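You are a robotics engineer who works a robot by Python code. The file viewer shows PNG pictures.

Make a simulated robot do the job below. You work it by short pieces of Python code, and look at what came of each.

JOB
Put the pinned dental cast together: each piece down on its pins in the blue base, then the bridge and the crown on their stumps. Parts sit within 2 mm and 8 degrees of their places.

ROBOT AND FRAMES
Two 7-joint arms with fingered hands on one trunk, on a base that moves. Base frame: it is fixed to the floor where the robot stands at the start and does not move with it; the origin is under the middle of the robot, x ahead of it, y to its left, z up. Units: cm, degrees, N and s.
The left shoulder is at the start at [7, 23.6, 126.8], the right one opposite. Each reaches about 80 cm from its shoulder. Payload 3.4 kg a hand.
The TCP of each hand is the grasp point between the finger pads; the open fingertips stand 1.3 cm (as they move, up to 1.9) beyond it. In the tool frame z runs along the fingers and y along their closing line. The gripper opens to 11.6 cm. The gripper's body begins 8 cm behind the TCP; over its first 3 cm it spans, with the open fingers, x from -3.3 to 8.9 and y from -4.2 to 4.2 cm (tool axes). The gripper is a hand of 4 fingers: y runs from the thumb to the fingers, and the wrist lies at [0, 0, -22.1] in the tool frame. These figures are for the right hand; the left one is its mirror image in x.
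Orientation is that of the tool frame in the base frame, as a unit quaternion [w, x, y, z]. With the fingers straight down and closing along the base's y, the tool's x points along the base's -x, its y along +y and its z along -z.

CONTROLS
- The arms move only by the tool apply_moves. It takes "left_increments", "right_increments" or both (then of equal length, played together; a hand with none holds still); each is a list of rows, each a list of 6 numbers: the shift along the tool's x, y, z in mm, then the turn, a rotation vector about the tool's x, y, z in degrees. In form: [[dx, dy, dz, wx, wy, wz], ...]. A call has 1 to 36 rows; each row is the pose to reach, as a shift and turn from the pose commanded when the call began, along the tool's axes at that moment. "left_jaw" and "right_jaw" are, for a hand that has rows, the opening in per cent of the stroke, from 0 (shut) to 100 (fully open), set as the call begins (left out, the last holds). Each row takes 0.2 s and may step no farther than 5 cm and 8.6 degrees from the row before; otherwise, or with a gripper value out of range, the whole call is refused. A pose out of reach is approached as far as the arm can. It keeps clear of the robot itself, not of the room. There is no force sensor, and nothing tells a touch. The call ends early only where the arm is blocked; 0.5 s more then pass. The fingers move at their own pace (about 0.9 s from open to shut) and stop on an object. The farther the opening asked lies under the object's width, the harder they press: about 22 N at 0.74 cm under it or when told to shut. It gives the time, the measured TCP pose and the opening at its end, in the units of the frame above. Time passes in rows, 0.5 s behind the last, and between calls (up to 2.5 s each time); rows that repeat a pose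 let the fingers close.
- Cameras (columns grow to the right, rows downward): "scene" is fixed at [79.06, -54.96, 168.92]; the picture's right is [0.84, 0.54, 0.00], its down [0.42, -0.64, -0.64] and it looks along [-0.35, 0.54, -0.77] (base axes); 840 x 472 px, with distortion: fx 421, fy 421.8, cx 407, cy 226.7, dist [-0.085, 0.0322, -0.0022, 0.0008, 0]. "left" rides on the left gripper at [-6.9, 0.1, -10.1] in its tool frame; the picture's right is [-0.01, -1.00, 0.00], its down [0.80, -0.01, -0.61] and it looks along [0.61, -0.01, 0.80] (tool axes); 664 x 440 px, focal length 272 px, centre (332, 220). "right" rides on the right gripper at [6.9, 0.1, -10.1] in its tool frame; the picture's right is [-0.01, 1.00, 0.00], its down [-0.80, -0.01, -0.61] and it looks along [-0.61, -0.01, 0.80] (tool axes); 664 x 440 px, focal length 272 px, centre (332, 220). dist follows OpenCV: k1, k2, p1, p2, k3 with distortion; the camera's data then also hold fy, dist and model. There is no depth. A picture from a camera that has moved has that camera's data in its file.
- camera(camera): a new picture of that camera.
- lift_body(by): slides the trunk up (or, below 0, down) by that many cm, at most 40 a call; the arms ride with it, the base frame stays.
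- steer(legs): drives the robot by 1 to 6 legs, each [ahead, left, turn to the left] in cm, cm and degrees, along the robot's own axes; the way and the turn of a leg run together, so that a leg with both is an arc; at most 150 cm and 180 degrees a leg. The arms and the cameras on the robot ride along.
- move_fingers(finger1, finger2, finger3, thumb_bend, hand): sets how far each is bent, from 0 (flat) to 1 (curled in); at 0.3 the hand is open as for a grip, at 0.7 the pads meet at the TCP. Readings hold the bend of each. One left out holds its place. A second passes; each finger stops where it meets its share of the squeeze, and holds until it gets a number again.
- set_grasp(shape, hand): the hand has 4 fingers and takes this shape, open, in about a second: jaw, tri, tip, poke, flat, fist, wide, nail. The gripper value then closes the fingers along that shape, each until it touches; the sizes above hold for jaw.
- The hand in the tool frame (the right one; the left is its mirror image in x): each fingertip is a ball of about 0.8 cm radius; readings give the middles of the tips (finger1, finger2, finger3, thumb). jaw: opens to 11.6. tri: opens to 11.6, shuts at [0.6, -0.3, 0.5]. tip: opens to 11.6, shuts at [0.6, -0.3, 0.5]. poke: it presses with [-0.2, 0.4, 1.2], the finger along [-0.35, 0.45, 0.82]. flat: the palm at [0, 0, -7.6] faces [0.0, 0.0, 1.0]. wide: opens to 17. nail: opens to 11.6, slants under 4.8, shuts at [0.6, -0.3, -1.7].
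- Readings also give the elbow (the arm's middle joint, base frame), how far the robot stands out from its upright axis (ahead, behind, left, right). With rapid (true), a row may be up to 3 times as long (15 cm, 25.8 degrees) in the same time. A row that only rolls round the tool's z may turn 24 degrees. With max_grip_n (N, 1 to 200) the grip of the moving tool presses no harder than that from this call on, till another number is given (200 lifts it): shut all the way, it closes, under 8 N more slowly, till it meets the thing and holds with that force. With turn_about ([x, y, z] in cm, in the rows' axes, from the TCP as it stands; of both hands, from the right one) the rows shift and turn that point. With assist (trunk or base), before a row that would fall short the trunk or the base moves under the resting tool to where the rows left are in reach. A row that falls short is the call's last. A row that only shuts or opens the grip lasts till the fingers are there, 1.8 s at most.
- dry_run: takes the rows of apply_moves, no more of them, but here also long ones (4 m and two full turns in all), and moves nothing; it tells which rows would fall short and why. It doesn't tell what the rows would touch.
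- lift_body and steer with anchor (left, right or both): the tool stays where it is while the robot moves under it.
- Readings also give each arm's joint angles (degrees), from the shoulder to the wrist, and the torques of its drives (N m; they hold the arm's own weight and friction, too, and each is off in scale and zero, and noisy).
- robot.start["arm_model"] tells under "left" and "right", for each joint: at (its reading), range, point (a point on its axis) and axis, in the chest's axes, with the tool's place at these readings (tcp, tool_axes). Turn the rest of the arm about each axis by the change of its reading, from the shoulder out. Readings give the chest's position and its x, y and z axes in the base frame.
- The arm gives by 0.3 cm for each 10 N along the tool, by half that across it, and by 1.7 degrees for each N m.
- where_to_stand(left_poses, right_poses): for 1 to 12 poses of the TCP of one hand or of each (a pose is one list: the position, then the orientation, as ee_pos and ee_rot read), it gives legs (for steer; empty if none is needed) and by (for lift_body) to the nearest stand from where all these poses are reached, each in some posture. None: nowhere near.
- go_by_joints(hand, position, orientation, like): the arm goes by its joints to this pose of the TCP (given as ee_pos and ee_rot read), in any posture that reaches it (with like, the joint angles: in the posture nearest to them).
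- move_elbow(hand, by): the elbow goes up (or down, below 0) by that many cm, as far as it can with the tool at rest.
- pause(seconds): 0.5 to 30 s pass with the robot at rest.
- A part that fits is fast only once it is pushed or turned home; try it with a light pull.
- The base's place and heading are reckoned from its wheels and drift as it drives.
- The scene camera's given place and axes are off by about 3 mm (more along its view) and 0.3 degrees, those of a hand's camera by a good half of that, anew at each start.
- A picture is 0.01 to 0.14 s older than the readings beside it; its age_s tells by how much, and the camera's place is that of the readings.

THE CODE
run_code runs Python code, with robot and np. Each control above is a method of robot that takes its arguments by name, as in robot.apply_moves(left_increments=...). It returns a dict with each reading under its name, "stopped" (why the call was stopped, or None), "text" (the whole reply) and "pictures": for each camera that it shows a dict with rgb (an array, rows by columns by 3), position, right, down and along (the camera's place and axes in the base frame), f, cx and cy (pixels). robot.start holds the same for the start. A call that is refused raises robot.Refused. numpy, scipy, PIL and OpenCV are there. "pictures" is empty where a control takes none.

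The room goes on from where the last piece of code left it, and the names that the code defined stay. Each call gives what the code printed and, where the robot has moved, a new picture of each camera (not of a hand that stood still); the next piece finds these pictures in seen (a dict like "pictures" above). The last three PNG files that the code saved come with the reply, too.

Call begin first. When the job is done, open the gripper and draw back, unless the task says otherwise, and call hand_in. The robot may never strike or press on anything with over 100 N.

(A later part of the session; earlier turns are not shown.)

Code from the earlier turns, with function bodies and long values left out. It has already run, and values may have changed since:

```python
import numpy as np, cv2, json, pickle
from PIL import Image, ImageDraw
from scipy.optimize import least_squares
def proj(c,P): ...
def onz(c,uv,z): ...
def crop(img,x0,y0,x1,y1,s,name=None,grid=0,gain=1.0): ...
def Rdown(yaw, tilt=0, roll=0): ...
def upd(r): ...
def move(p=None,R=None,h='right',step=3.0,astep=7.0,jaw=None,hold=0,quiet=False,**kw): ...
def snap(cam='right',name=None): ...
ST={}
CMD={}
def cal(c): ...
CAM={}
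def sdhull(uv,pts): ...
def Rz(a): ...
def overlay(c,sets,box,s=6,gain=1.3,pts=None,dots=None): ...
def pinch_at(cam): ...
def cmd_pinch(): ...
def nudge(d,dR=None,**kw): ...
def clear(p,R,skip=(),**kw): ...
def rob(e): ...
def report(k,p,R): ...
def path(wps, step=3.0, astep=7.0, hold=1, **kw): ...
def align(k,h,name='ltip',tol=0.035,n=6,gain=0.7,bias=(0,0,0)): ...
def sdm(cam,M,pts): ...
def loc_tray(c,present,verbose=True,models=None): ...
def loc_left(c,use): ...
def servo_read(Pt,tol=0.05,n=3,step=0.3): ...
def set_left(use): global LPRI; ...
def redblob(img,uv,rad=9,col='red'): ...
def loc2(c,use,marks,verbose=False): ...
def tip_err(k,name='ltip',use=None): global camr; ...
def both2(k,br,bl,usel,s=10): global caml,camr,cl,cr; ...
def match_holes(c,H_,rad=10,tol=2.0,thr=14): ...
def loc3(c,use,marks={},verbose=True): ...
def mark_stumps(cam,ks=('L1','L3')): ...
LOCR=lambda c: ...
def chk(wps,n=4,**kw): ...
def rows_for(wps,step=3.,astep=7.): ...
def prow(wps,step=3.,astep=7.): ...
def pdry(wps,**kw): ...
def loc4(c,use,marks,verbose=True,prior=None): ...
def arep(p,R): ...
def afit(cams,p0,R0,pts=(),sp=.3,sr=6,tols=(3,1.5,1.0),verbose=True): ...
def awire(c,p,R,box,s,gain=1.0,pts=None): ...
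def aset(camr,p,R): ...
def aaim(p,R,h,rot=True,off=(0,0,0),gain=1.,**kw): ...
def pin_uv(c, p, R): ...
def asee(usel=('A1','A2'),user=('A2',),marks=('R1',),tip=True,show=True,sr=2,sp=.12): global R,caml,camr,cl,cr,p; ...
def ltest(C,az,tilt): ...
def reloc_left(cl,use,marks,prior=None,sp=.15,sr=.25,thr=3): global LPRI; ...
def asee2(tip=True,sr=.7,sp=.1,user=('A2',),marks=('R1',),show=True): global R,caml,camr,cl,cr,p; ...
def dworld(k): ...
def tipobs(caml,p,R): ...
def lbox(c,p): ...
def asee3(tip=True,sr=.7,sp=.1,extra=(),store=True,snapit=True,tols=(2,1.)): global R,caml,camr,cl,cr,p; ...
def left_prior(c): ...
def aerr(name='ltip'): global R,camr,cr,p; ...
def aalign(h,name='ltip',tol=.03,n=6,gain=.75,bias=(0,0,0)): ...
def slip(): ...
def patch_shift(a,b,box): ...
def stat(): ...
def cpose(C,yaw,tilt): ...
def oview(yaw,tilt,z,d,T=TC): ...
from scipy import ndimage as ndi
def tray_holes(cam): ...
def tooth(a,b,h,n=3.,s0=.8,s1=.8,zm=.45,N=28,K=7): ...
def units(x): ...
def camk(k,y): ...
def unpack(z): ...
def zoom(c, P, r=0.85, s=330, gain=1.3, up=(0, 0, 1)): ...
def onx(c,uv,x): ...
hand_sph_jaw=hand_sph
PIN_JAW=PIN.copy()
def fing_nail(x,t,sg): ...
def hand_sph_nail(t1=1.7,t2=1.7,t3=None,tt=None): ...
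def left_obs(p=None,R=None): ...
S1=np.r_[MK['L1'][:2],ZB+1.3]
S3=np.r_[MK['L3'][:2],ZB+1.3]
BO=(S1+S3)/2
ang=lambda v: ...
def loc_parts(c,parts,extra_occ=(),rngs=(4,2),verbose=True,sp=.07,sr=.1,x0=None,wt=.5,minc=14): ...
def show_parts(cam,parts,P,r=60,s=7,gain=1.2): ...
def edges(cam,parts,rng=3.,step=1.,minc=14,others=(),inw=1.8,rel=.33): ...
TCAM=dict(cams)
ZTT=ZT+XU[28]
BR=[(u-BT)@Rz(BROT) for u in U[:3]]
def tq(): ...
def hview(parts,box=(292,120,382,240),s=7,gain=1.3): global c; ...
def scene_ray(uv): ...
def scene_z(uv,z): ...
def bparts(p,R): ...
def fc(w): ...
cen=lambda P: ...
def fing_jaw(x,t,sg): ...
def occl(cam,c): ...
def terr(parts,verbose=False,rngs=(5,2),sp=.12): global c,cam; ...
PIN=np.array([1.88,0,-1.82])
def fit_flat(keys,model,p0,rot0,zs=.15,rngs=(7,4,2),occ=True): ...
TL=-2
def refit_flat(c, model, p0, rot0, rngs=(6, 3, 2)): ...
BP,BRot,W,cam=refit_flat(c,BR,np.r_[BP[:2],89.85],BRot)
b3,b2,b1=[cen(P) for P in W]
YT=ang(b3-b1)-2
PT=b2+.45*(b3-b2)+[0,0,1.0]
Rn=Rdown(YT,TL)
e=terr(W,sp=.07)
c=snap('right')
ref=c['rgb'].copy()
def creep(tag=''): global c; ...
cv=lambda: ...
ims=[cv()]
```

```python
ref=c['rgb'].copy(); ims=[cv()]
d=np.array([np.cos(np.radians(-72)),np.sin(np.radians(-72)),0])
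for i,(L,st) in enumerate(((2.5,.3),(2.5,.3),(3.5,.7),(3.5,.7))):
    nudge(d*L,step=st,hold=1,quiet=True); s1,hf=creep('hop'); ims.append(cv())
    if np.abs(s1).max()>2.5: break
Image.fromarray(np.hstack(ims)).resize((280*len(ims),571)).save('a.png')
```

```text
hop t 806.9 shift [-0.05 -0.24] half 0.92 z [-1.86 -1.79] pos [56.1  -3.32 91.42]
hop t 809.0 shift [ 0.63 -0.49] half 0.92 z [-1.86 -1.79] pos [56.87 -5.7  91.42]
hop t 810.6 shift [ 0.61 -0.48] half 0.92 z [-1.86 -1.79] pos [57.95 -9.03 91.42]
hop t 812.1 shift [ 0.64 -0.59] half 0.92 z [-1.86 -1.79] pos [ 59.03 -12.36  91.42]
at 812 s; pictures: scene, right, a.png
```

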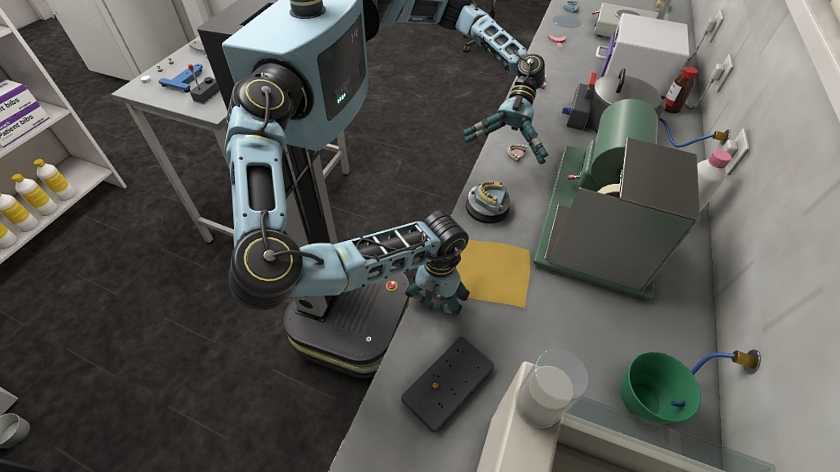

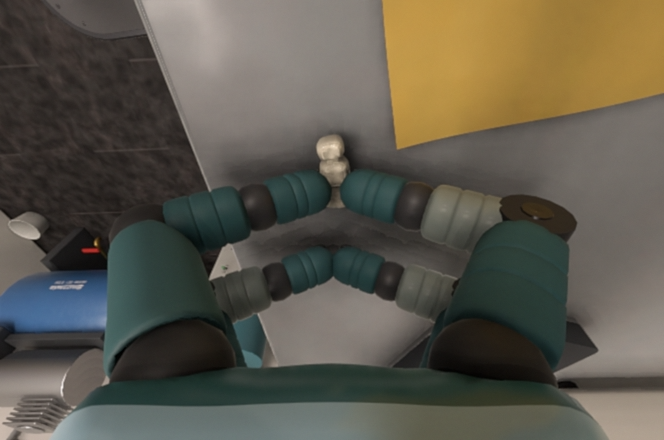

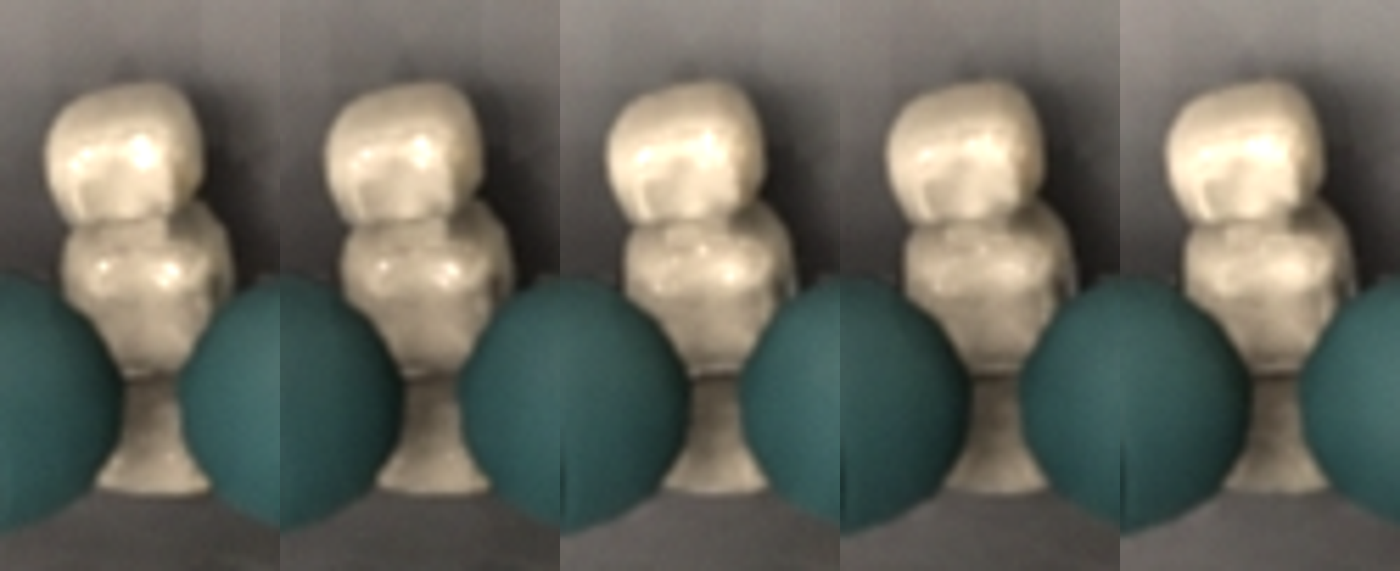

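```python
def line_fit(cam,A,B,z,rng=6):
    # sub-pixel outline of the tray between A and B (base xy), returned as points on level z
    img=cam['rgb'].astype(float).mean(2); out=[]
    for u in np.linspace(0,1,25):
        P=np.r_[A+(B-A)*u,z]; q=proj(cam,P)[0]; t=proj(cam,P+np.r_[(B-A)*.01,0])[0]-q; n=np.array([t[1],-t[0]])/np.linalg.norm(t)
        if not(8<q[0]<655 and 8<q[1]<365): continue
        ts=np.arange(-rng,rng+.01,.25); pr=ndi.map_coordinates(img,[q[1]+ts*n[1],q[0]+ts*n[0]],order=1); g=np.abs(pr[4:]-pr[:-4]); k=g.argmax()
        if g[k]<12: continue
        w_=np.clip(g-.5*g[k],0,None)*(np.abs(np.arange(len(g))-k)<7); out.append(onz(cam,q+n*(w_*ts[2:-2]).sum()/w_.sum(),z)[:2])
    return np.array(out)
c_=TCAM['p0']; A_=np.array([76,-20.7]); 
E1=line_fit(c_,np.array([72.8,-35.5]),np.array([75.7,-22.]),ZTT); print(len(E1),np.polyfit(E1[:,1],E1[:,0],1))
E2=line_fit(c_,np.array([69.5,-19.35]),np.array([75.,-20.5]),ZTT); print(len(E2),np.polyfit(E2[:,0],E2[:,1],1))
k1=np.polyfit(E1[:,1],E1[:,0],1); k2=np.polyfit(E2[:,0],E2[:,1],1); xc=(k1[0]*k2[1]+k1[1])/(1-k1[0]*k2[0]); TCN=np.array([xc,np.polyval(k2,xc),ZTT]); print(TCN)
P0=cmd_pinch(); z0=P0[2]
wps=[(P0,CMD['right'][1]),(np.array([61.5,-14,z0]),Rdown(-40,TL)),(np.array([65,-12.8,z0]),Rdown(5,TL)),(np.array([69,-11.8,z0]),Rdown(33,TL)),(np.array([72.5,-12.5,z0]),Rdown(33,TL))]
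chk(wps,t1=.95,t2=.65)
```

```text
25 [ 0.22 80.62]
23 [-0.221 -3.859]
[ 76.075 -20.653  91.958]
[ 59.9 -12.9  91.4] {'table': 0.43}
[ 60.7 -13.5  91.4] {'table': 0.43}
[ 61.5 -14.   91.4] {'table': 0.43}
[ 62.7 -13.6  91.4] {'tray': 2.43, 'table': 0.43}
[ 63.8 -13.2  91.4] {'tray': 0.85, 'table': 0.43}
[ 65.  -12.8  91.4] {'tray': 0.94, 'table': 0.43}
[ 66.3 -12.5  91.4] {'tray': 0.59, 'table': 0.43}
[ 67.7 -12.1  91.4] {'tray': 1.28, 'table': 0.43}
[ 69.  -11.8  91.4] {'tray': 2.29, 'table': 0.43}
[ 70.2 -12.   91.4] {'tray': 2.29, 'table': 0.43}
[ 71.3 -12.3  91.4] {'tray': 2.29, 'table': 0.43}
[ 72.5 -12.5  91.4] {'tray': 2.28, 'table': 0.43}
at 812 s; pictures: none, as the robot has not moved
```

```python
wps=[(np.array([61.5,-13.9,z0]),Rdown(-40,TL)),(np.array([65,-12.3,z0]),Rdown(5,TL)),(np.array([69,-11.5,z0]),Rdown(32.5,TL)),(np.array([73,-12.5,z0]),Rdown(32.5,TL))]
ims=[cv()]
for wp in wps:
    path([wp],step=.7,astep=3.5,hold=1); s1,hf=creep('leg'); ims.append(cv())
    if np.abs(s1).max()>3: break
Image.fromarray(np.hstack(ims)).resize((280*len(ims),571)).save('a.png')
```

```text
t 815.5 err [-0.02 -0.01 -0.14] w 0.11 [62.5, 61.5, -86.0, 105.0, 69.6, -74.5, 9.7]
leg t 815.5 shift [ 1.29 -1.15] half 0.92 z [-1.86 -1.79] pos [ 61.5  -13.9   91.42]
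t 818.8 err [-0.07  0.08 -0.07] w 0.1 [66.4, 53.1, -87.9, 94.3, 72.6, -73.3, -37.5]
leg t 818.8 shift [ 2.16 -2.21] half 0.895 z [-1.81 -1.71] pos [ 65.   -12.3   91.42]
t 821.1 err [-0.01  0.08  0.17] w 0.06 [69.3, 46.0, -89.2, 82.2, 76.7, -72.2, -70.8]
leg t 821.1 shift [ 2.33 -1.86] half 0.895 z [-1.81 -1.71] pos [ 69.   -11.5   91.42]
t 823.1 err [0.02 0.02 0.02] w 0.0 [69.9, 41.0, -87.5, 69.2, 79.1, -72.6, -79.5]
leg t 823.1 shift [8 8] half 0.75 z [-1.96 -1.78] pos [ 73.   -12.5   91.42]
at 823 s; pictures: scene, right, a.png
```

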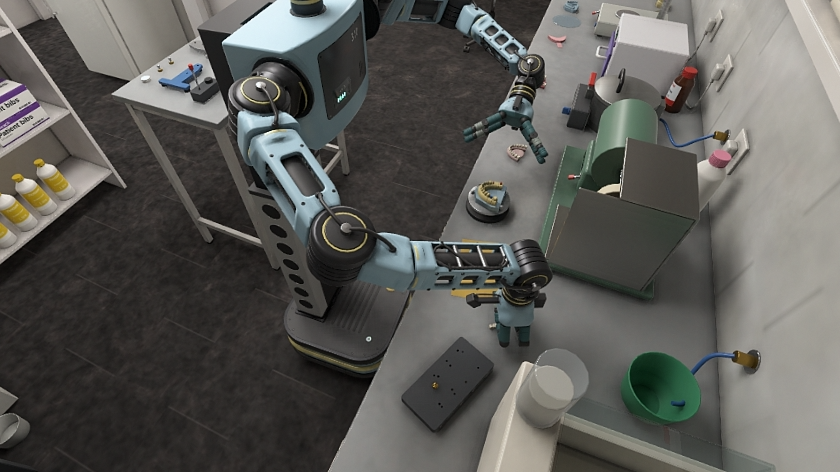

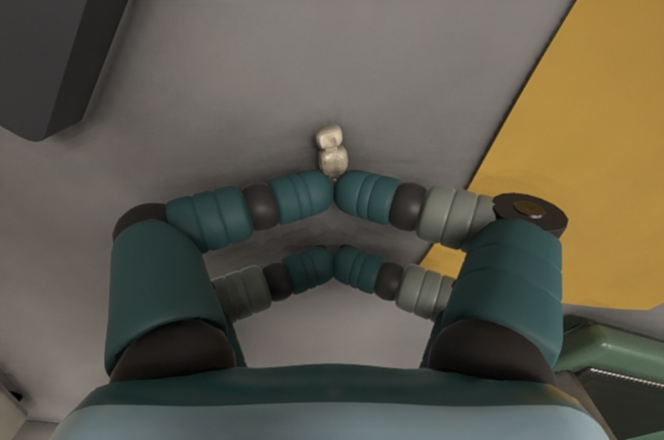

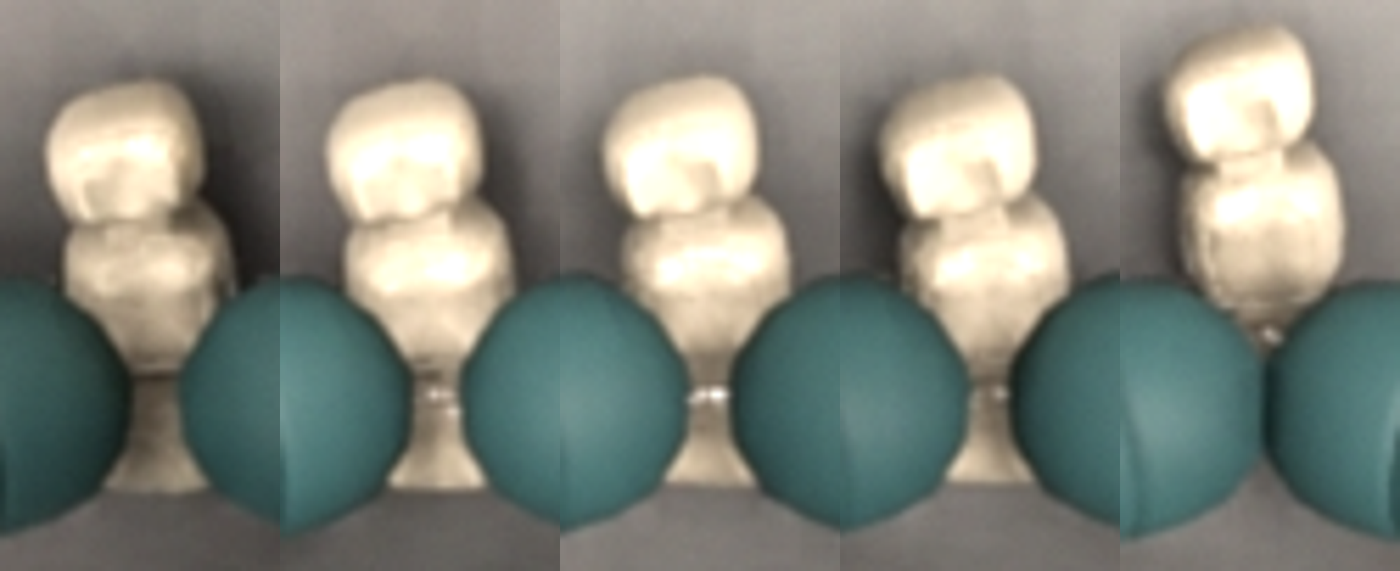

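```python
def touch_down(zmin,step=.11,lag=.2,verbose=True):
    l0=None
    for i in range(12):
        nudge([0,0,-step],step=.13,hold=2,quiet=True); c_=snap('right'); zr=pinch_at(cal(c_))[2]; zc=cmd_pinch()[2]
        if verbose: print('  cmd',round(zc,2),'read',round(zr,2),c_['right_tips'][[0,3],2],tq()[:4])
        if zr-zc>lag or zc<zmin: return zr
move(jaw=16,hold=5,quiet=True,max_grip_n=200); c=snap('right'); c0=cal(c)
q1=onz(c0,np.array([329.,137.]),90.5); q2=onz(c0,np.array([333,160.]),90.55); hd=ang(q2-q1)-3.5; print(q1,q2,hd)
BP,BRot,W,cam=refit_flat(c,BR,np.r_[q1[:2]+.96*np.array([np.cos(np.radians(hd)),np.sin(np.radians(hd))]),90.0],hd-ang(S3-S1)); print(BP,BRot)
show_parts(cam,W,BP,r=60,s=6).save('a.png')
```

```text
[ 71.606 -13.372  90.5  ] [ 72.254 -12.805  90.55 ] 37.67836507295604
[ 72.406 -12.763  90.   ] 13.600434377013041
at 825 s; pictures: scene, right, a.png
```

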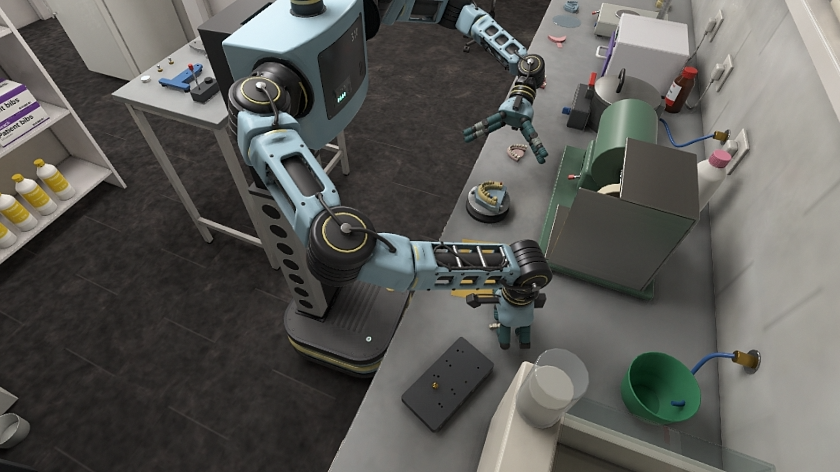

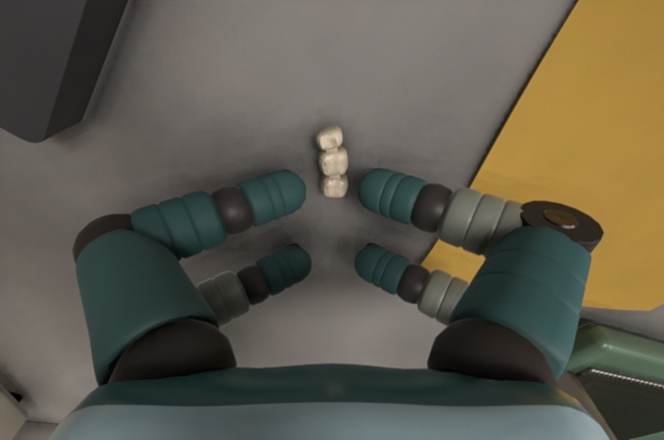

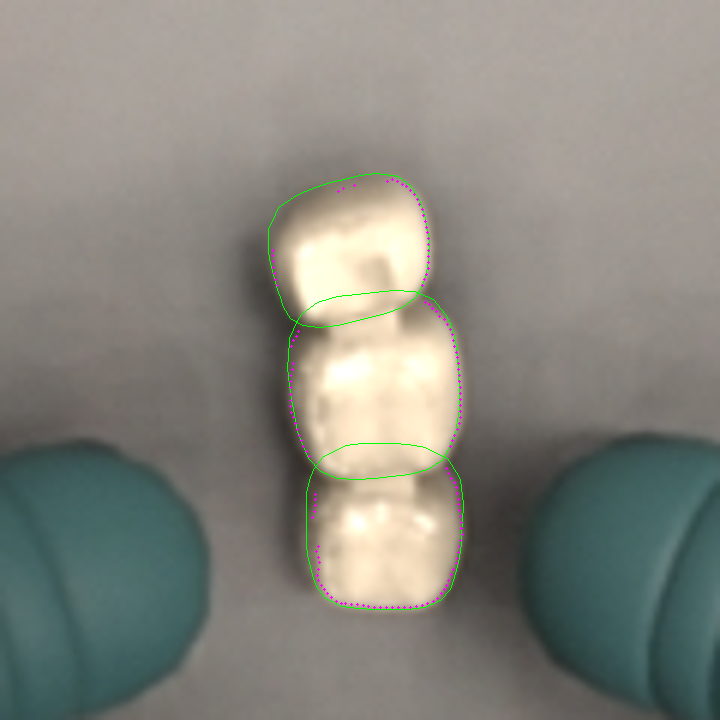

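```python
def center_on(W,BP,BRot,frac=.45,dy=-2,tl=None):
    global PT,YT
    b3,b2,b1=[cen(P) for P in W]; YT=ang(b3-b1)+dy; PT=b2+frac*(b3-b2)+[0,0,1.0]
    e=pinch_at(cam)-PT; nudge([-e[0],-e[1],0],Rdown(YT,TL if tl is None else tl)@CMD['right'][1].T,step=.25,hold=2,quiet=True); return e
BP,BRot,W,cam=refit_flat(c,BR,np.r_[BP[:2],89.88],BRot); print(BP,BRot,center_on(W,BP,BRot))
zr=touch_down(90.6)
c=snap('right'); BP,BRot,W,cam=refit_flat(c,BR,np.r_[BP[:2],zr-1.12],BRot); b3,b2,b1=[cen(P) for P in W]; print((pinch_at(cam)-(b2+.45*(b3-b2)))@Rz(YT),ang(b3-b1)-YT)
show_parts(cam,W,BP,r=60,s=6).save('a.png')
dg=np.array([np.cos(np.radians(32.5)),np.sin(np.radians(32.5)),0]); Pst=TCN+3.1*dg; Pst[2]=zr+.4
wps=[(cmd_pinch()*[1,1,0]+[0,0,Pst[2]],CMD['right'][1]),(np.array([77.3,-14.5,Pst[2]]),Rdown(32,TL)),(Pst,Rdown(30.5,TL))]; chk(wps,n=5,t1=.95,t2=.65); print(clear(Pst-[0,0,.4]-Rdown(30.5,TL)@PIN,Rdown(30.5,TL),t1=1.75,t2=1.75))
```

```text
[ 72.471 -12.714  89.88 ] 13.492961024479781 [ 0.185 -0.009  0.632]
  cmd 91.31 read 91.4 [-1.81 -1.77] [12.48  0.81  5.47  0.52]
  cmd 91.2 read 91.23 [-1.81 -1.77] [12.34  1.14  5.4   0.82]
  cmd 91.09 read 91.08 [-1.81 -1.77] [12.15  1.75  5.35  0.95]
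  cmd 90.98 read 91.03 [-1.81 -1.77] [12.53  0.88  5.47  0.68]
  cmd 90.87 read 91.0 [-1.81 -1.77] [11.88  0.55  4.6   0.77]
  cmd 90.76 read 91.01 [-1.81 -1.77] [11.14  0.78  4.34  0.43]
[-0.007  0.045  1.12 ] 2.1127540793864483
[ 73.9 -13.   91.4] {'tray': 2.28, 'table': 0.42}
[ 75.1 -13.5  91.4] {'tray': 2.37, 'table': 0.42}
[ 76.2 -14.   91.4] {'table': 0.42}
[ 77.3 -14.5  91.4] {'table': 0.42}
[ 77.6 -15.6  91.4] {'table': 0.42}
[ 78.  -16.7  91.4] {'table': 0.42}
[ 78.3 -17.9  91.4] {'table': 0.42}
[ 78.7 -19.   91.4] {'tray': 2.45, 'table': 0.42}
{'box': 1.91, 'table': 0.02}
at 831 s; pictures: scene, right, a.png
```

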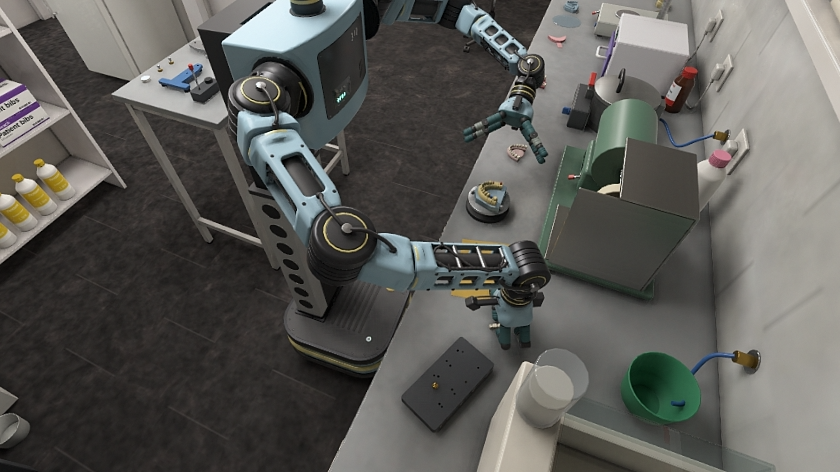

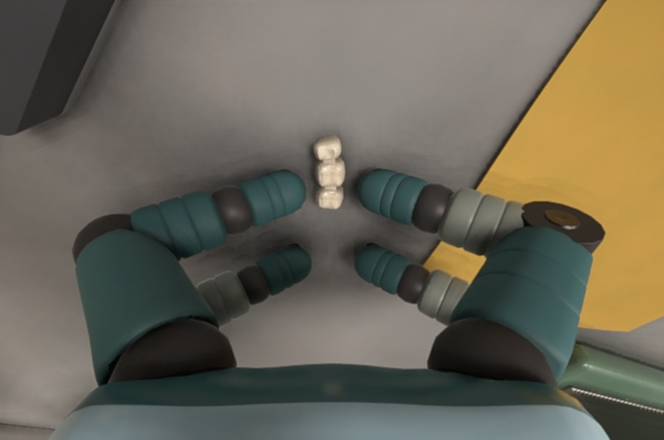

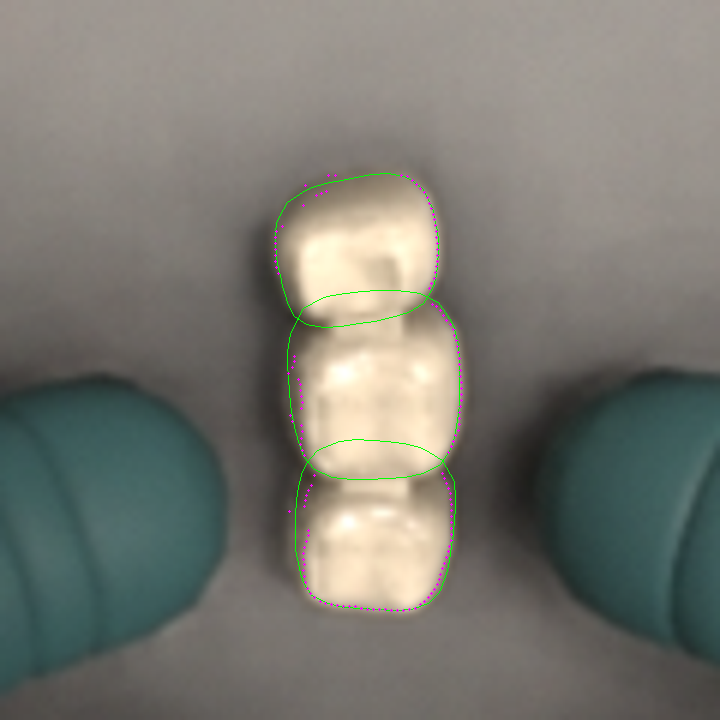

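```python
nudge(-.15*cam['tR'][:,1]+[0,0,.08],step=.1,hold=2,quiet=True); c=snap('right'); ims=[cv()]
move(jaw=0,hold=7,max_grip_n=5); c=snap('right'); ref=c['rgb'].copy(); creep('shut'); ims.append(cv())
nudge([0,0,.55],step=.11,hold=1,quiet=True); s1,hf=creep('lift'); ims.append(cv())
if hf>.86:
    for wp in wps[1:]:
        path([wp],step=.5,astep=3.5,hold=1); s1,hf=creep('leg'); ims.append(cv())
        if hf<.8: break
Image.fromarray(np.hstack(ims)).resize((280*len(ims),571)).save('a.png')
```

```text
right t 833.3 at [ 74.43 -11.27  89.1 ] err [-0.04  0.19  0.01] rot err [-0.03  0.3   0.03] w 0.16
shut t 833.3 shift [ 0.02 -0.03] half 0.92 z [-1.83 -1.8 ] pos [ 72.9  -12.61  90.84]
lift t 834.8 shift [-0.48 -1.4 ] half 0.87 z [-1.83 -1.71] pos [ 72.9  -12.61  91.39]
t 837.3 err [-0.08 -0.06 -0.1 ] w 0.1 [70.2, 34.3, -85.0, 51.3, 80.9, -72.7, -90.8]
leg t 837.3 shift [-0.57 -1.43] half 0.87 z [-1.83 -1.71] pos [ 77.3  -14.5   91.41]
t 839.8 err [ 0.07  0.14 -0.02] w 0.12 [69.8, 34.8, -82.9, 43.5, 82.3, -73.0, -98.2]
leg t 839.8 shift [-0.56 -1.06] half 0.87 z [-1.83 -1.71] pos [ 78.69 -18.99  91.41]
at 840 s; pictures: scene, right, a.png
```

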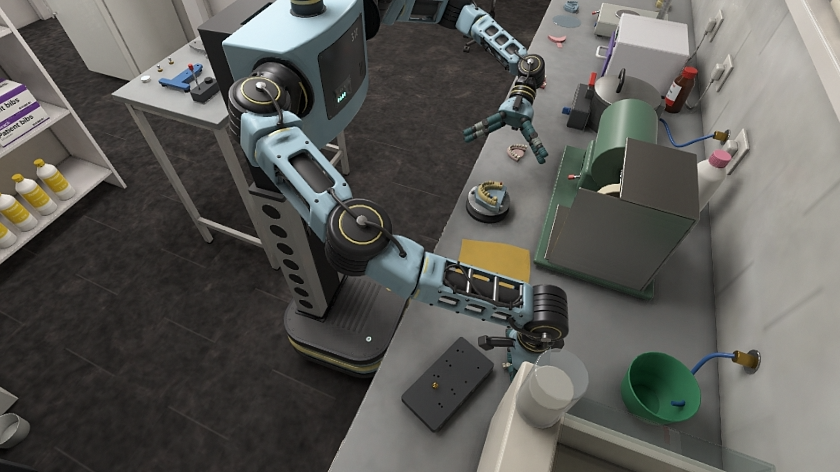

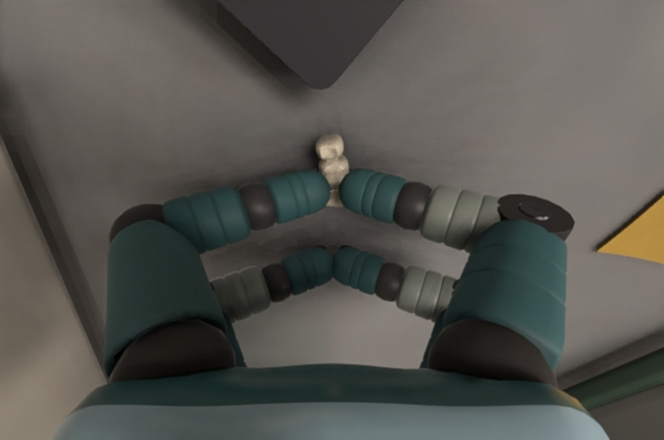

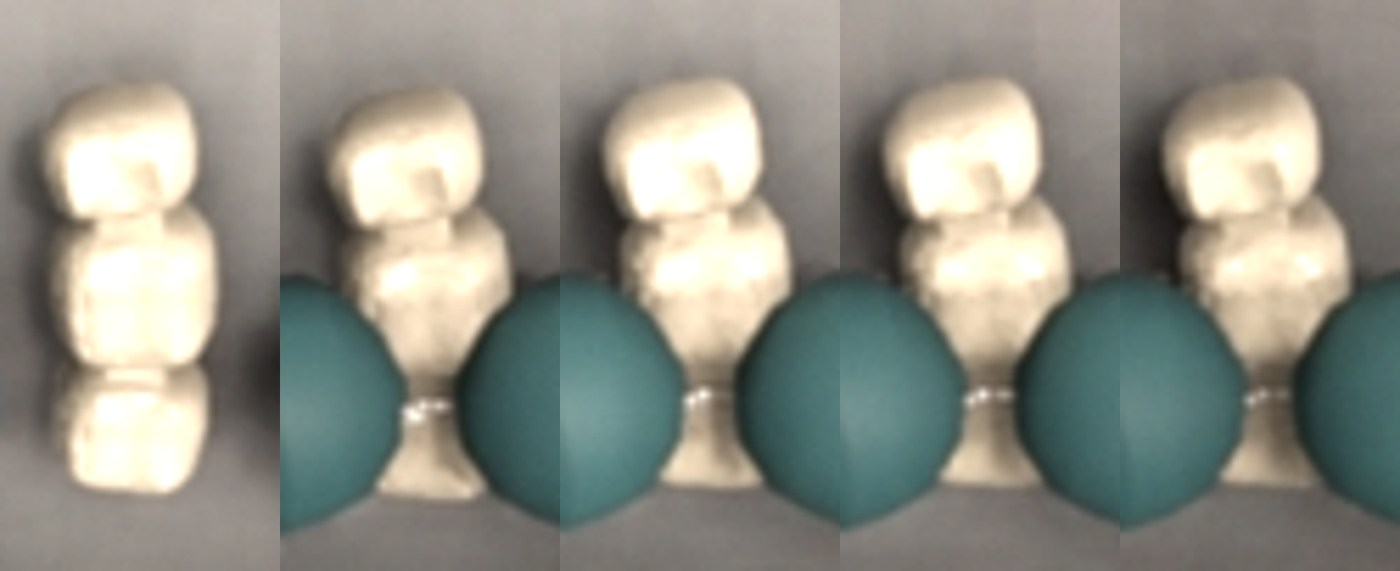

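```python
def corner(cam):
    u1=np.array([-np.cos(np.radians(77.6)),-np.sin(np.radians(77.6))]); u2=np.array([-np.cos(np.radians(-12.4)),-np.sin(np.radians(-12.4))])
    E1=line_fit(cam,TCN[:2]+1.0*u1,TCN[:2]+4*u1,ZTT,7); E2=line_fit(cam,TCN[:2]+1.0*u2,TCN[:2]+4*u2,ZTT,7)
    a=np.median(E1@u2); b=np.median(E2@u1); print(len(E1),len(E2),np.std(E1@u2).round(3),np.std(E2@u1).round(3)); return np.r_[a*u2+b*u1,ZTT]
cam=cal(c); T1=corner(cam); print(T1,TCN)
ims=[cv()]
nudge([0,0,2.1],Rz(-2),step=.3,hold=1,quiet=True); s1,hf=creep('lift'); ims.append(cv())
cam=cal(c); T2=corner(cam); print(T2)
Image.fromarray(np.hstack(ims)).save('b.png')
overlay(cam,[],(240,20,420,200),4,dots=np.array([T1,T2,TCN])).save('a.png')
```

```text
10 14 0.006 0.002
[ 75.941 -20.754  91.958] [ 76.075 -20.653  91.958]
lift t 841.8 shift [-0.89 -1.8 ] half 0.87 z [-1.83 -1.71] pos [ 78.69 -18.99  93.51]
16 9 0.005 0.002
[ 76.01  -20.761  91.958]
at 842 s; pictures: scene, right, b.png, a.png
```

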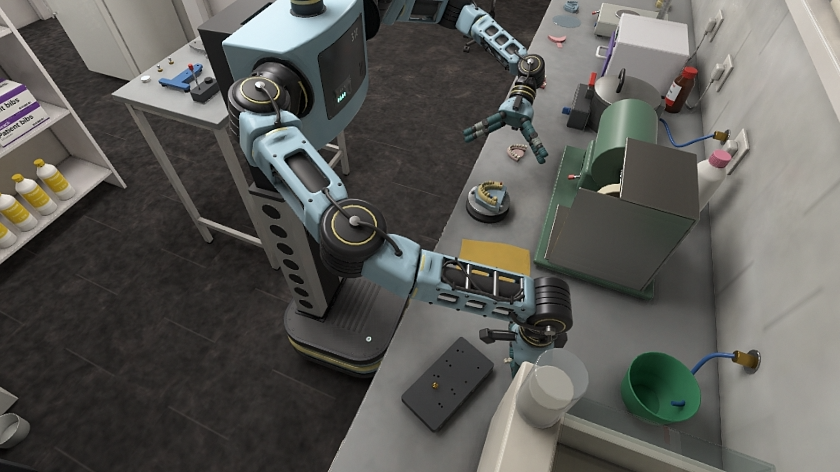

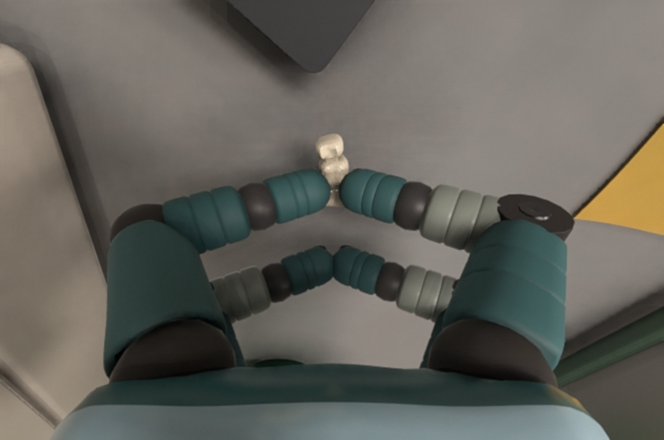

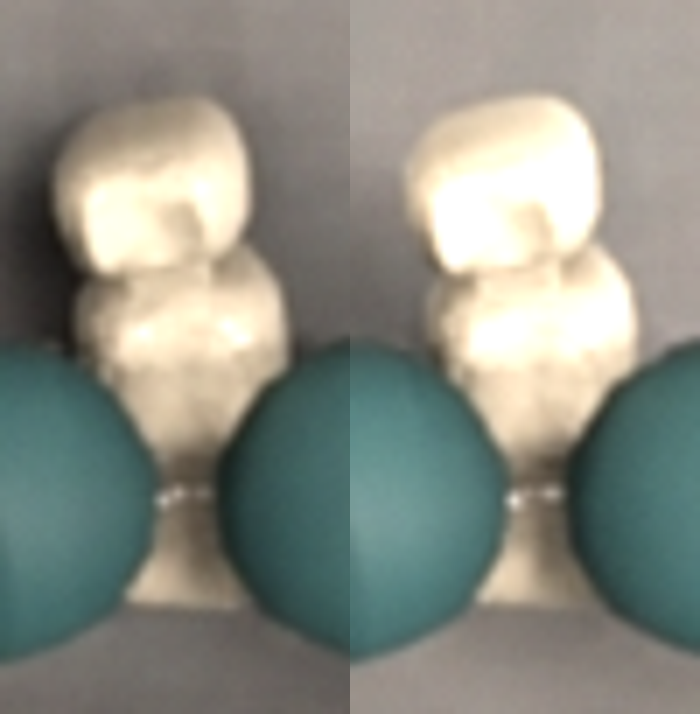

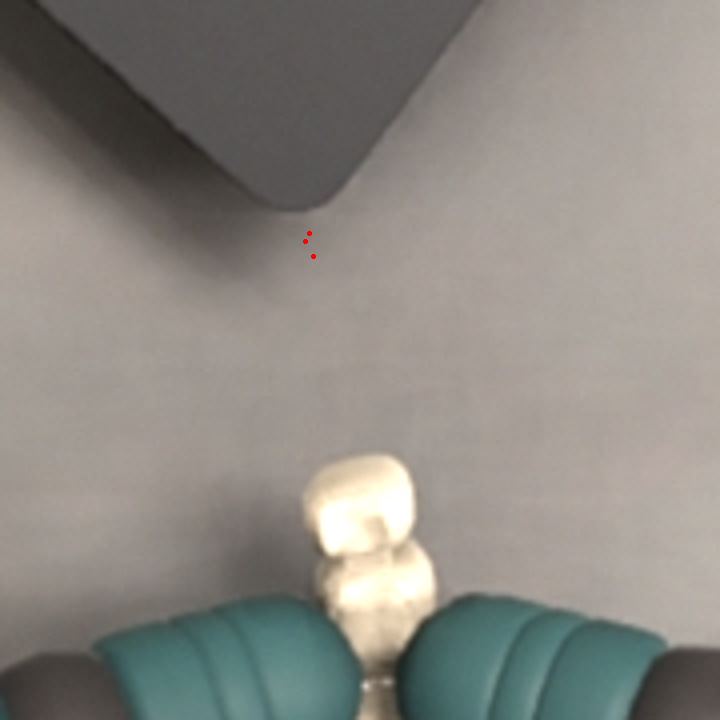

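```python
def to_corner(s,lat=-.05):
    global cam,c,T2
    c=snap('right'); cam=cal(c)
    u1=np.array([-np.cos(np.radians(77.6)),-np.sin(np.radians(77.6))]); u2=np.array([-np.cos(np.radians(-12.4)),-np.sin(np.radians(-12.4))])
    E1=line_fit(cam,T2[:2]+2.6*u1,T2[:2]+6*u1,ZTT,6); E2=line_fit(cam,T2[:2]+2.6*u2,T2[:2]+6*u2,ZTT,6)
    T=np.r_[np.median(E1@u2)*u2+np.median(E2@u1)*u1,ZTT]; e=pinch_at(cam)-(T-s*dg+lat*cam['tR'][:,1]); print(len(E1),len(E2),T.round(2),'e',e.round(2)); return e
e=pinch_at(cam)-(T2-.62*dg-.05*cam['tR'][:,1]); nudge([-e[0],-e[1],0],step=.4,hold=1,quiet=True); s1,hf=creep('over')
e=to_corner(.62)
if hf>.82:
    nudge([-.8*e[0],-.8*e[1],-.25],step=.13,hold=1,quiet=True); e=to_corner(.62); creep()
overlay(cam,[],(240,60,420,240),4,dots=np.array([T2])).save('a.png')
```

```text
over t 844.3 shift [-0.81 -1.51] half 0.87 z [-1.83 -1.71] pos [ 75.51 -21.33  93.51]
17 25 [ 75.94 -20.79  91.96] e [ 0.12 -0.13  1.53]
4 25 [ 75.86 -20.86  91.96] e [-0.03 -0.01  1.28]
 t 845.2 shift [-0.73 -1.45] half 0.87 z [-1.83 -1.71] pos [ 75.41 -21.23  93.26]
at 845 s; pictures: scene, right, a.png
```

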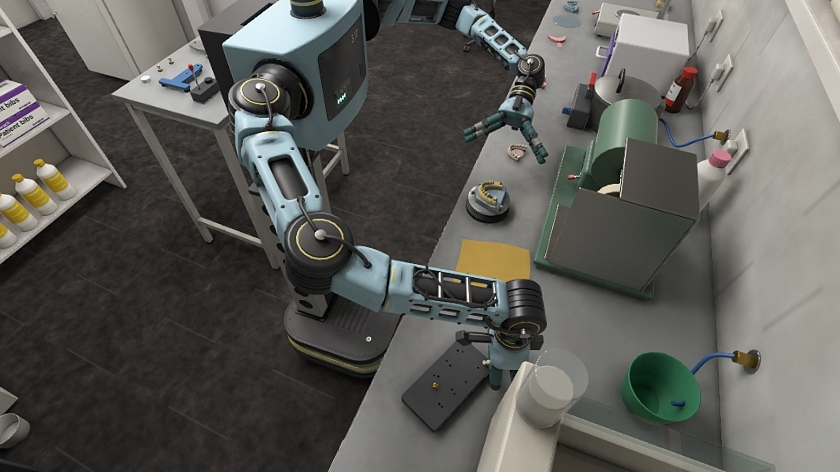

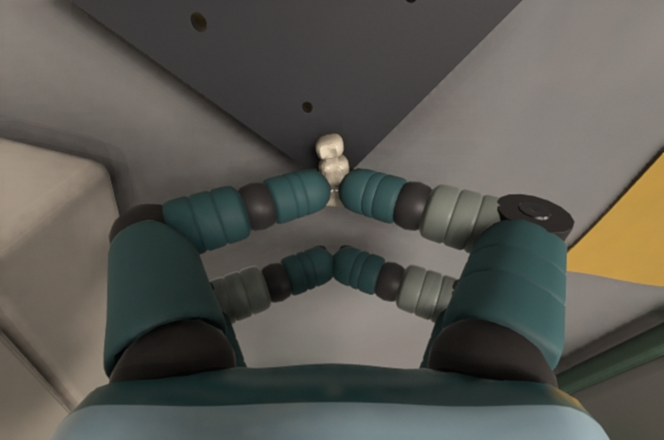

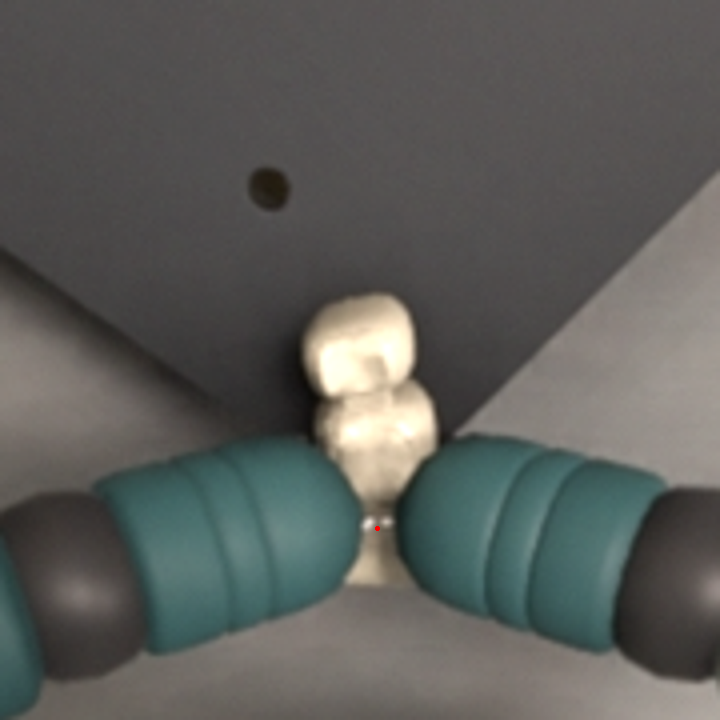

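```python
nudge([0,0,-.26],step=.09,hold=2,quiet=True); creep('down'); print(pinch_at(cal(c)),tq()[:4])
move(jaw=16,hold=5,quiet=True); nudge([0,0,1.2],step=.3,hold=2,quiet=True)
c=snap('right'); CAM['k0']=c
BP,BRot,W,cam=refit_flat(c,BR,np.r_[cmd_pinch()[:2]-.3*dg[:2],ZTT],33-ang(S3-S1),rngs=(8,4,2)); b3,b2,b1=[cen(P) for P in W]
T3=corner(cam); print(BP,ang(b3-b1),[((b-T3)@Rz(32.6)).round(2) for b in(b1,b2,b3)])
show_parts(cam,W,BP,r=70,s=6).save('a.png')
```

```text
down t 846.3 shift [-0.5  -1.35] half 0.87 z [-1.83 -1.71] pos [ 75.41 -21.23  93.  ]
[ 75.472 -21.249  93.08 ] [11.83  1.54  5.24 -0.08]
6 25 0.091 0.006
[ 75.061 -21.486  91.958] 32.972558239524375 [array([-2.  , -0.06,  0.  ]), array([-1.12, -0.  ,  0.  ]), array([-0.08, -0.05,  0.  ])]
at 850 s; pictures: scene, right, a.png
```

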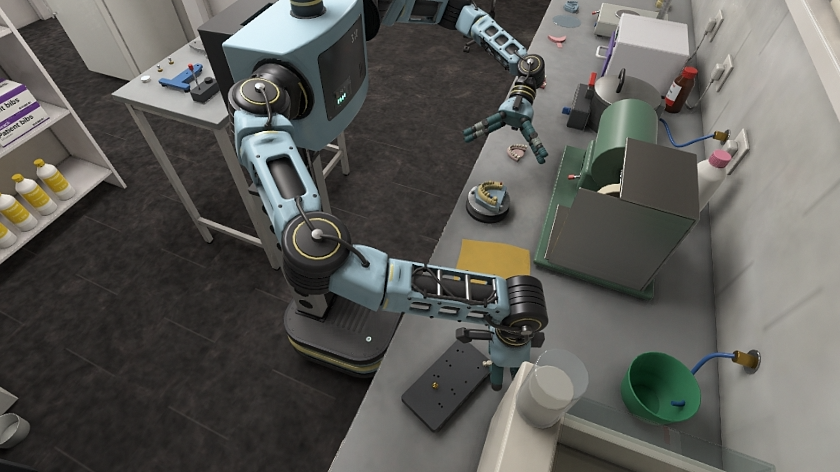

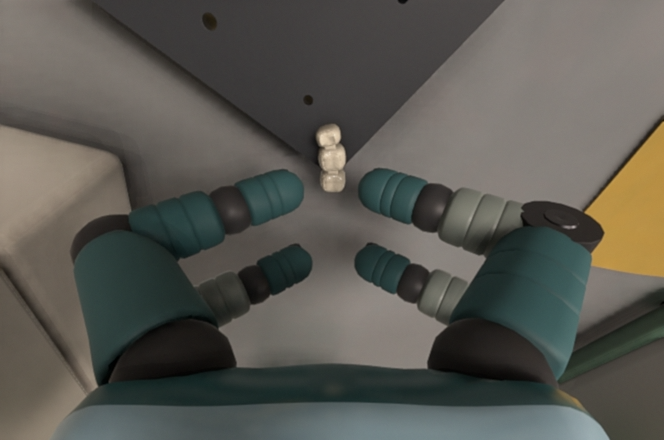

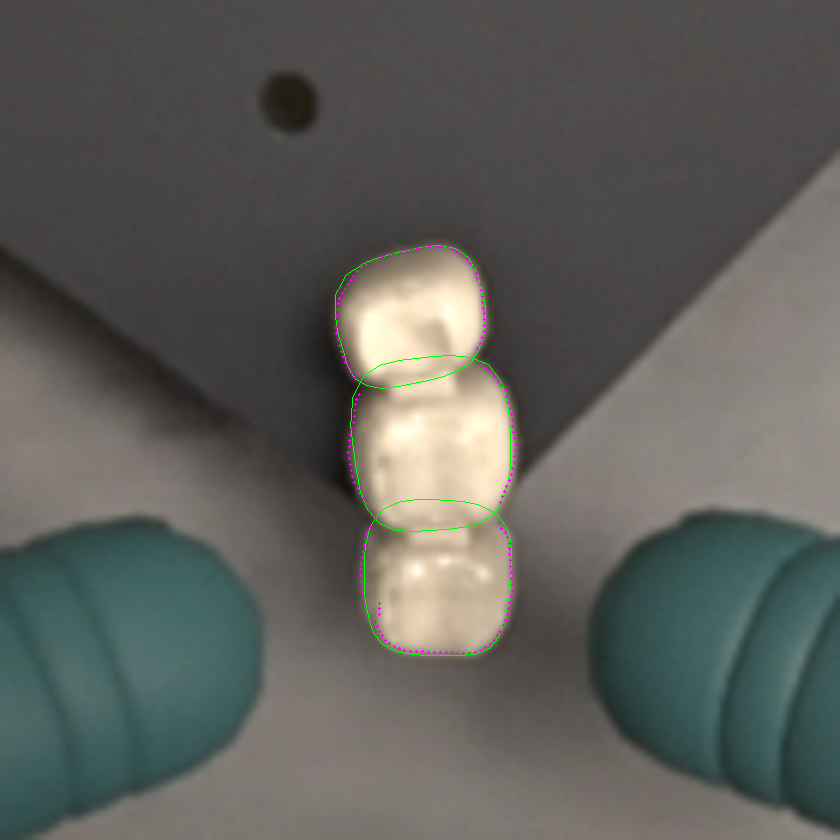

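```python
PT=b2+.5*(b3-b2)+[0,0,.64]; YT=ang(b3-b1)-2.5; TL=-20
Pf=np.array([72,-16,98.]); Rf=Rdown(30,-5)
print(clear(Pf-Rf@PIN,Rf,t1=6.6,t2=6.6))
hand_sph=hand_sph_jaw; R=Rdown(YT,TL)
for t in(1.8,1.1): print(t,clear(PT-R@PIN_JAW,R,t1=t,t2=t if t>1.5 else .6))
PB=BO+(PT-BP)@Rz(BRot); YB=YT-BRot; R=Rdown(YB,TL); print(PB,YB)
for t in(1.8,1.1): print(t,clear(PB-R@PIN_JAW,R,t1=t,t2=t if t>1.5 else .6))
hand_sph=hand_sph_nail
```

```text
{'box': 2.48}
1.8 {'tray': 0.18, 'table': 1.45}
1.1 {'tray': -0.14, 'table': 1.45}
[57.471 19.138 97.108] 22.235360299632795
1.8 {'stand': 2.41, 'base': 0.84, 'left': 2.19, 'L3': 0.52, 'L2': 0.52, 'L1': 0.85, 'R2': 1.77, 'R1': 2.01, 'arch': 1.21}
1.1 {'stand': 2.41, 'base': 0.84, 'left': 2.19, 'L3': 0.06, 'L2': 0.08, 'L1': 0.5, 'R2': 2.18, 'R1': 2.38, 'arch': 0.97}
at 850 s; pictures: none, as the robot has not moved
```

```python
path([(cmd_pinch()+[0,0,2],CMD['right'][1]),(Pf,Rf)],hold=0)
move(jaw=30,hold=1,quiet=True,max_grip_n=200); upd(robot.set_grasp(shape='jaw',hand='right')); move(jaw=17,hold=4,quiet=True)
hand_sph=hand_sph_jaw; PIN=PIN_JAW.copy(); FING=fing_jaw
PT=b2+.5*(b3-b2)+[0,0,.66]
path([(PT+[-1,1,4.5],Rdown(YT,-10)),(PT+[0,0,2.],Rdown(YT,TL))],hold=2,step=1.5); CAM['k1']=snap('right')
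BP,BRot,W=fit_flat(['k1'],BR,BP,BRot,zs=.03,rngs=(4,2)); b3,b2,b1=[cen(P) for P in W]; PT=b2+.5*(b3-b2)+[0,0,.66]
e=terr(W,True,sp=.07); print(e)
nudge(-e+[0,0,.7],step=.3,hold=2,quiet=True); e=terr(W,True,sp=.07); print(e,pinch_at(cal(c))-PT,c['right_tips'].tolist())
show_parts(cam,W,BP,r=70,s=6).save('a.png')
```

```text
t 851.0 err [-0.02  0.02  0.01] w 1.93 [75.4, 53.8, -86.0, 84.4, 80.7, -76.3, -75.2]
t 857.4 err [-0.09  0.05  0.13] w 1.92 [69.3, 66.1, -82.7, 88.2, 79.7, -58.0, -83.5]
[ 75.065 -21.306  91.944   8.47 ] 14 141 [[0.0, -0.0, 0.08]]
loc [49, 36, 48] [-0.    0.    0.08  0.01 -0.01 -0.  ] rms 0.44
[-0.066 -0.17   2.22 ]
loc [46, 35, 50] [-0.04 -0.02  0.06  0.01 -0.01 -0.01] rms 0.56
[0.025 0.002 0.631] [0.061 0.017 0.568] [[1.84, 1.74, 0.39], [-1.99, 1.82, 0.51], [-1.91, -1.8, 0.48], [1.93, -1.7, 0.48]]
at 859 s; pictures: scene, right, a.png
```

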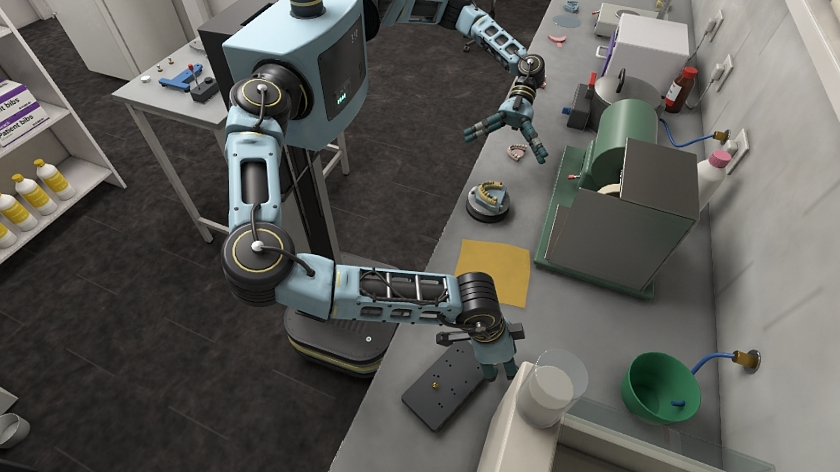

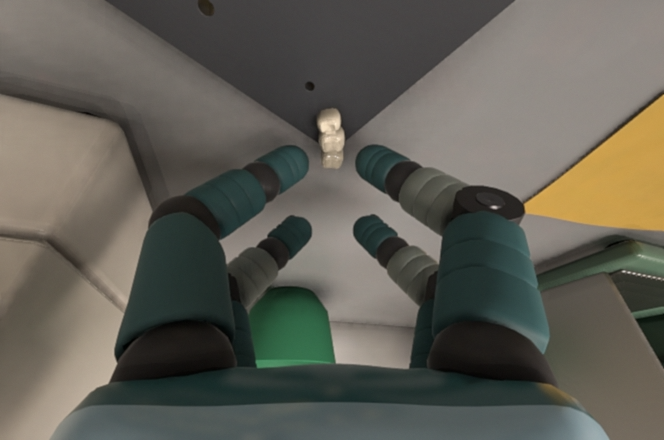

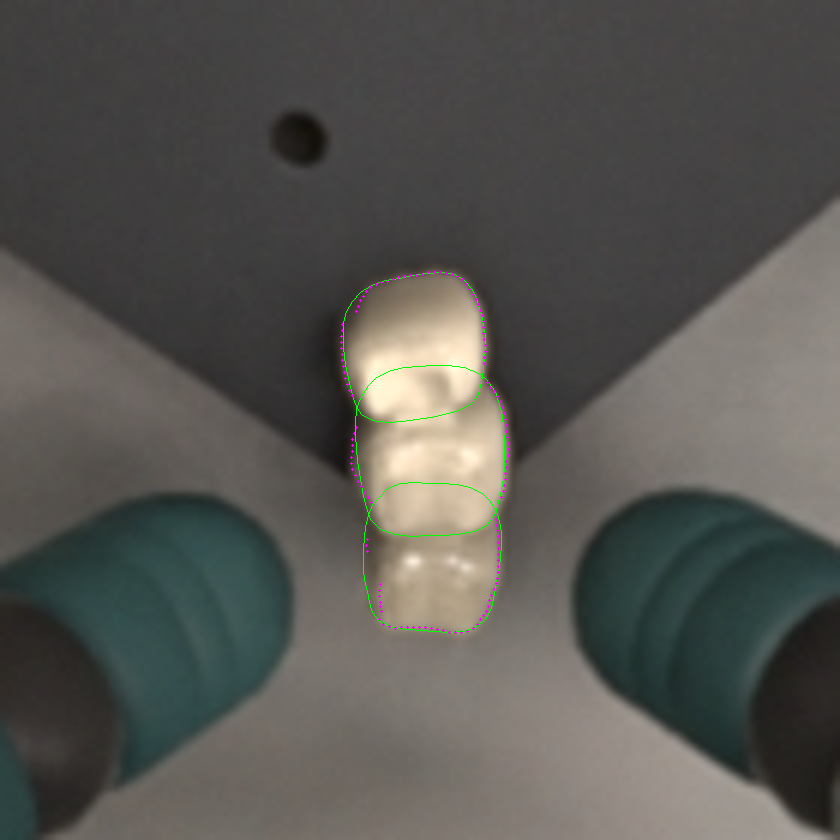

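```python
off=cam['tR']@np.array([0,-.03,.12])
nudge(-e+off,step=.2,hold=2,quiet=True); e=terr(W,True,sp=.07); print(e-off,pinch_at(cal(c))-PT-off)
for i in range(2):
    d=((e-off)+(pinch_at(cal(c))-PT-off))/2
    if np.abs(d).max()<.06: break
    nudge(-.7*d,step=.1,hold=2,quiet=True); e=terr(W,True,sp=.07); print(e-off,pinch_at(cal(c))-PT-off)
show_parts(cam,W,BP,r=60,s=7).save('a.png')
```

```text
loc [48, 33, 54] [-0.02  0.08  0.08  0.   -0.01 -0.02] rms 0.56
[-0.061  0.087  0.046] [-0.036  0.003 -0.036]
at 860 s; pictures: scene, right, a.png
```

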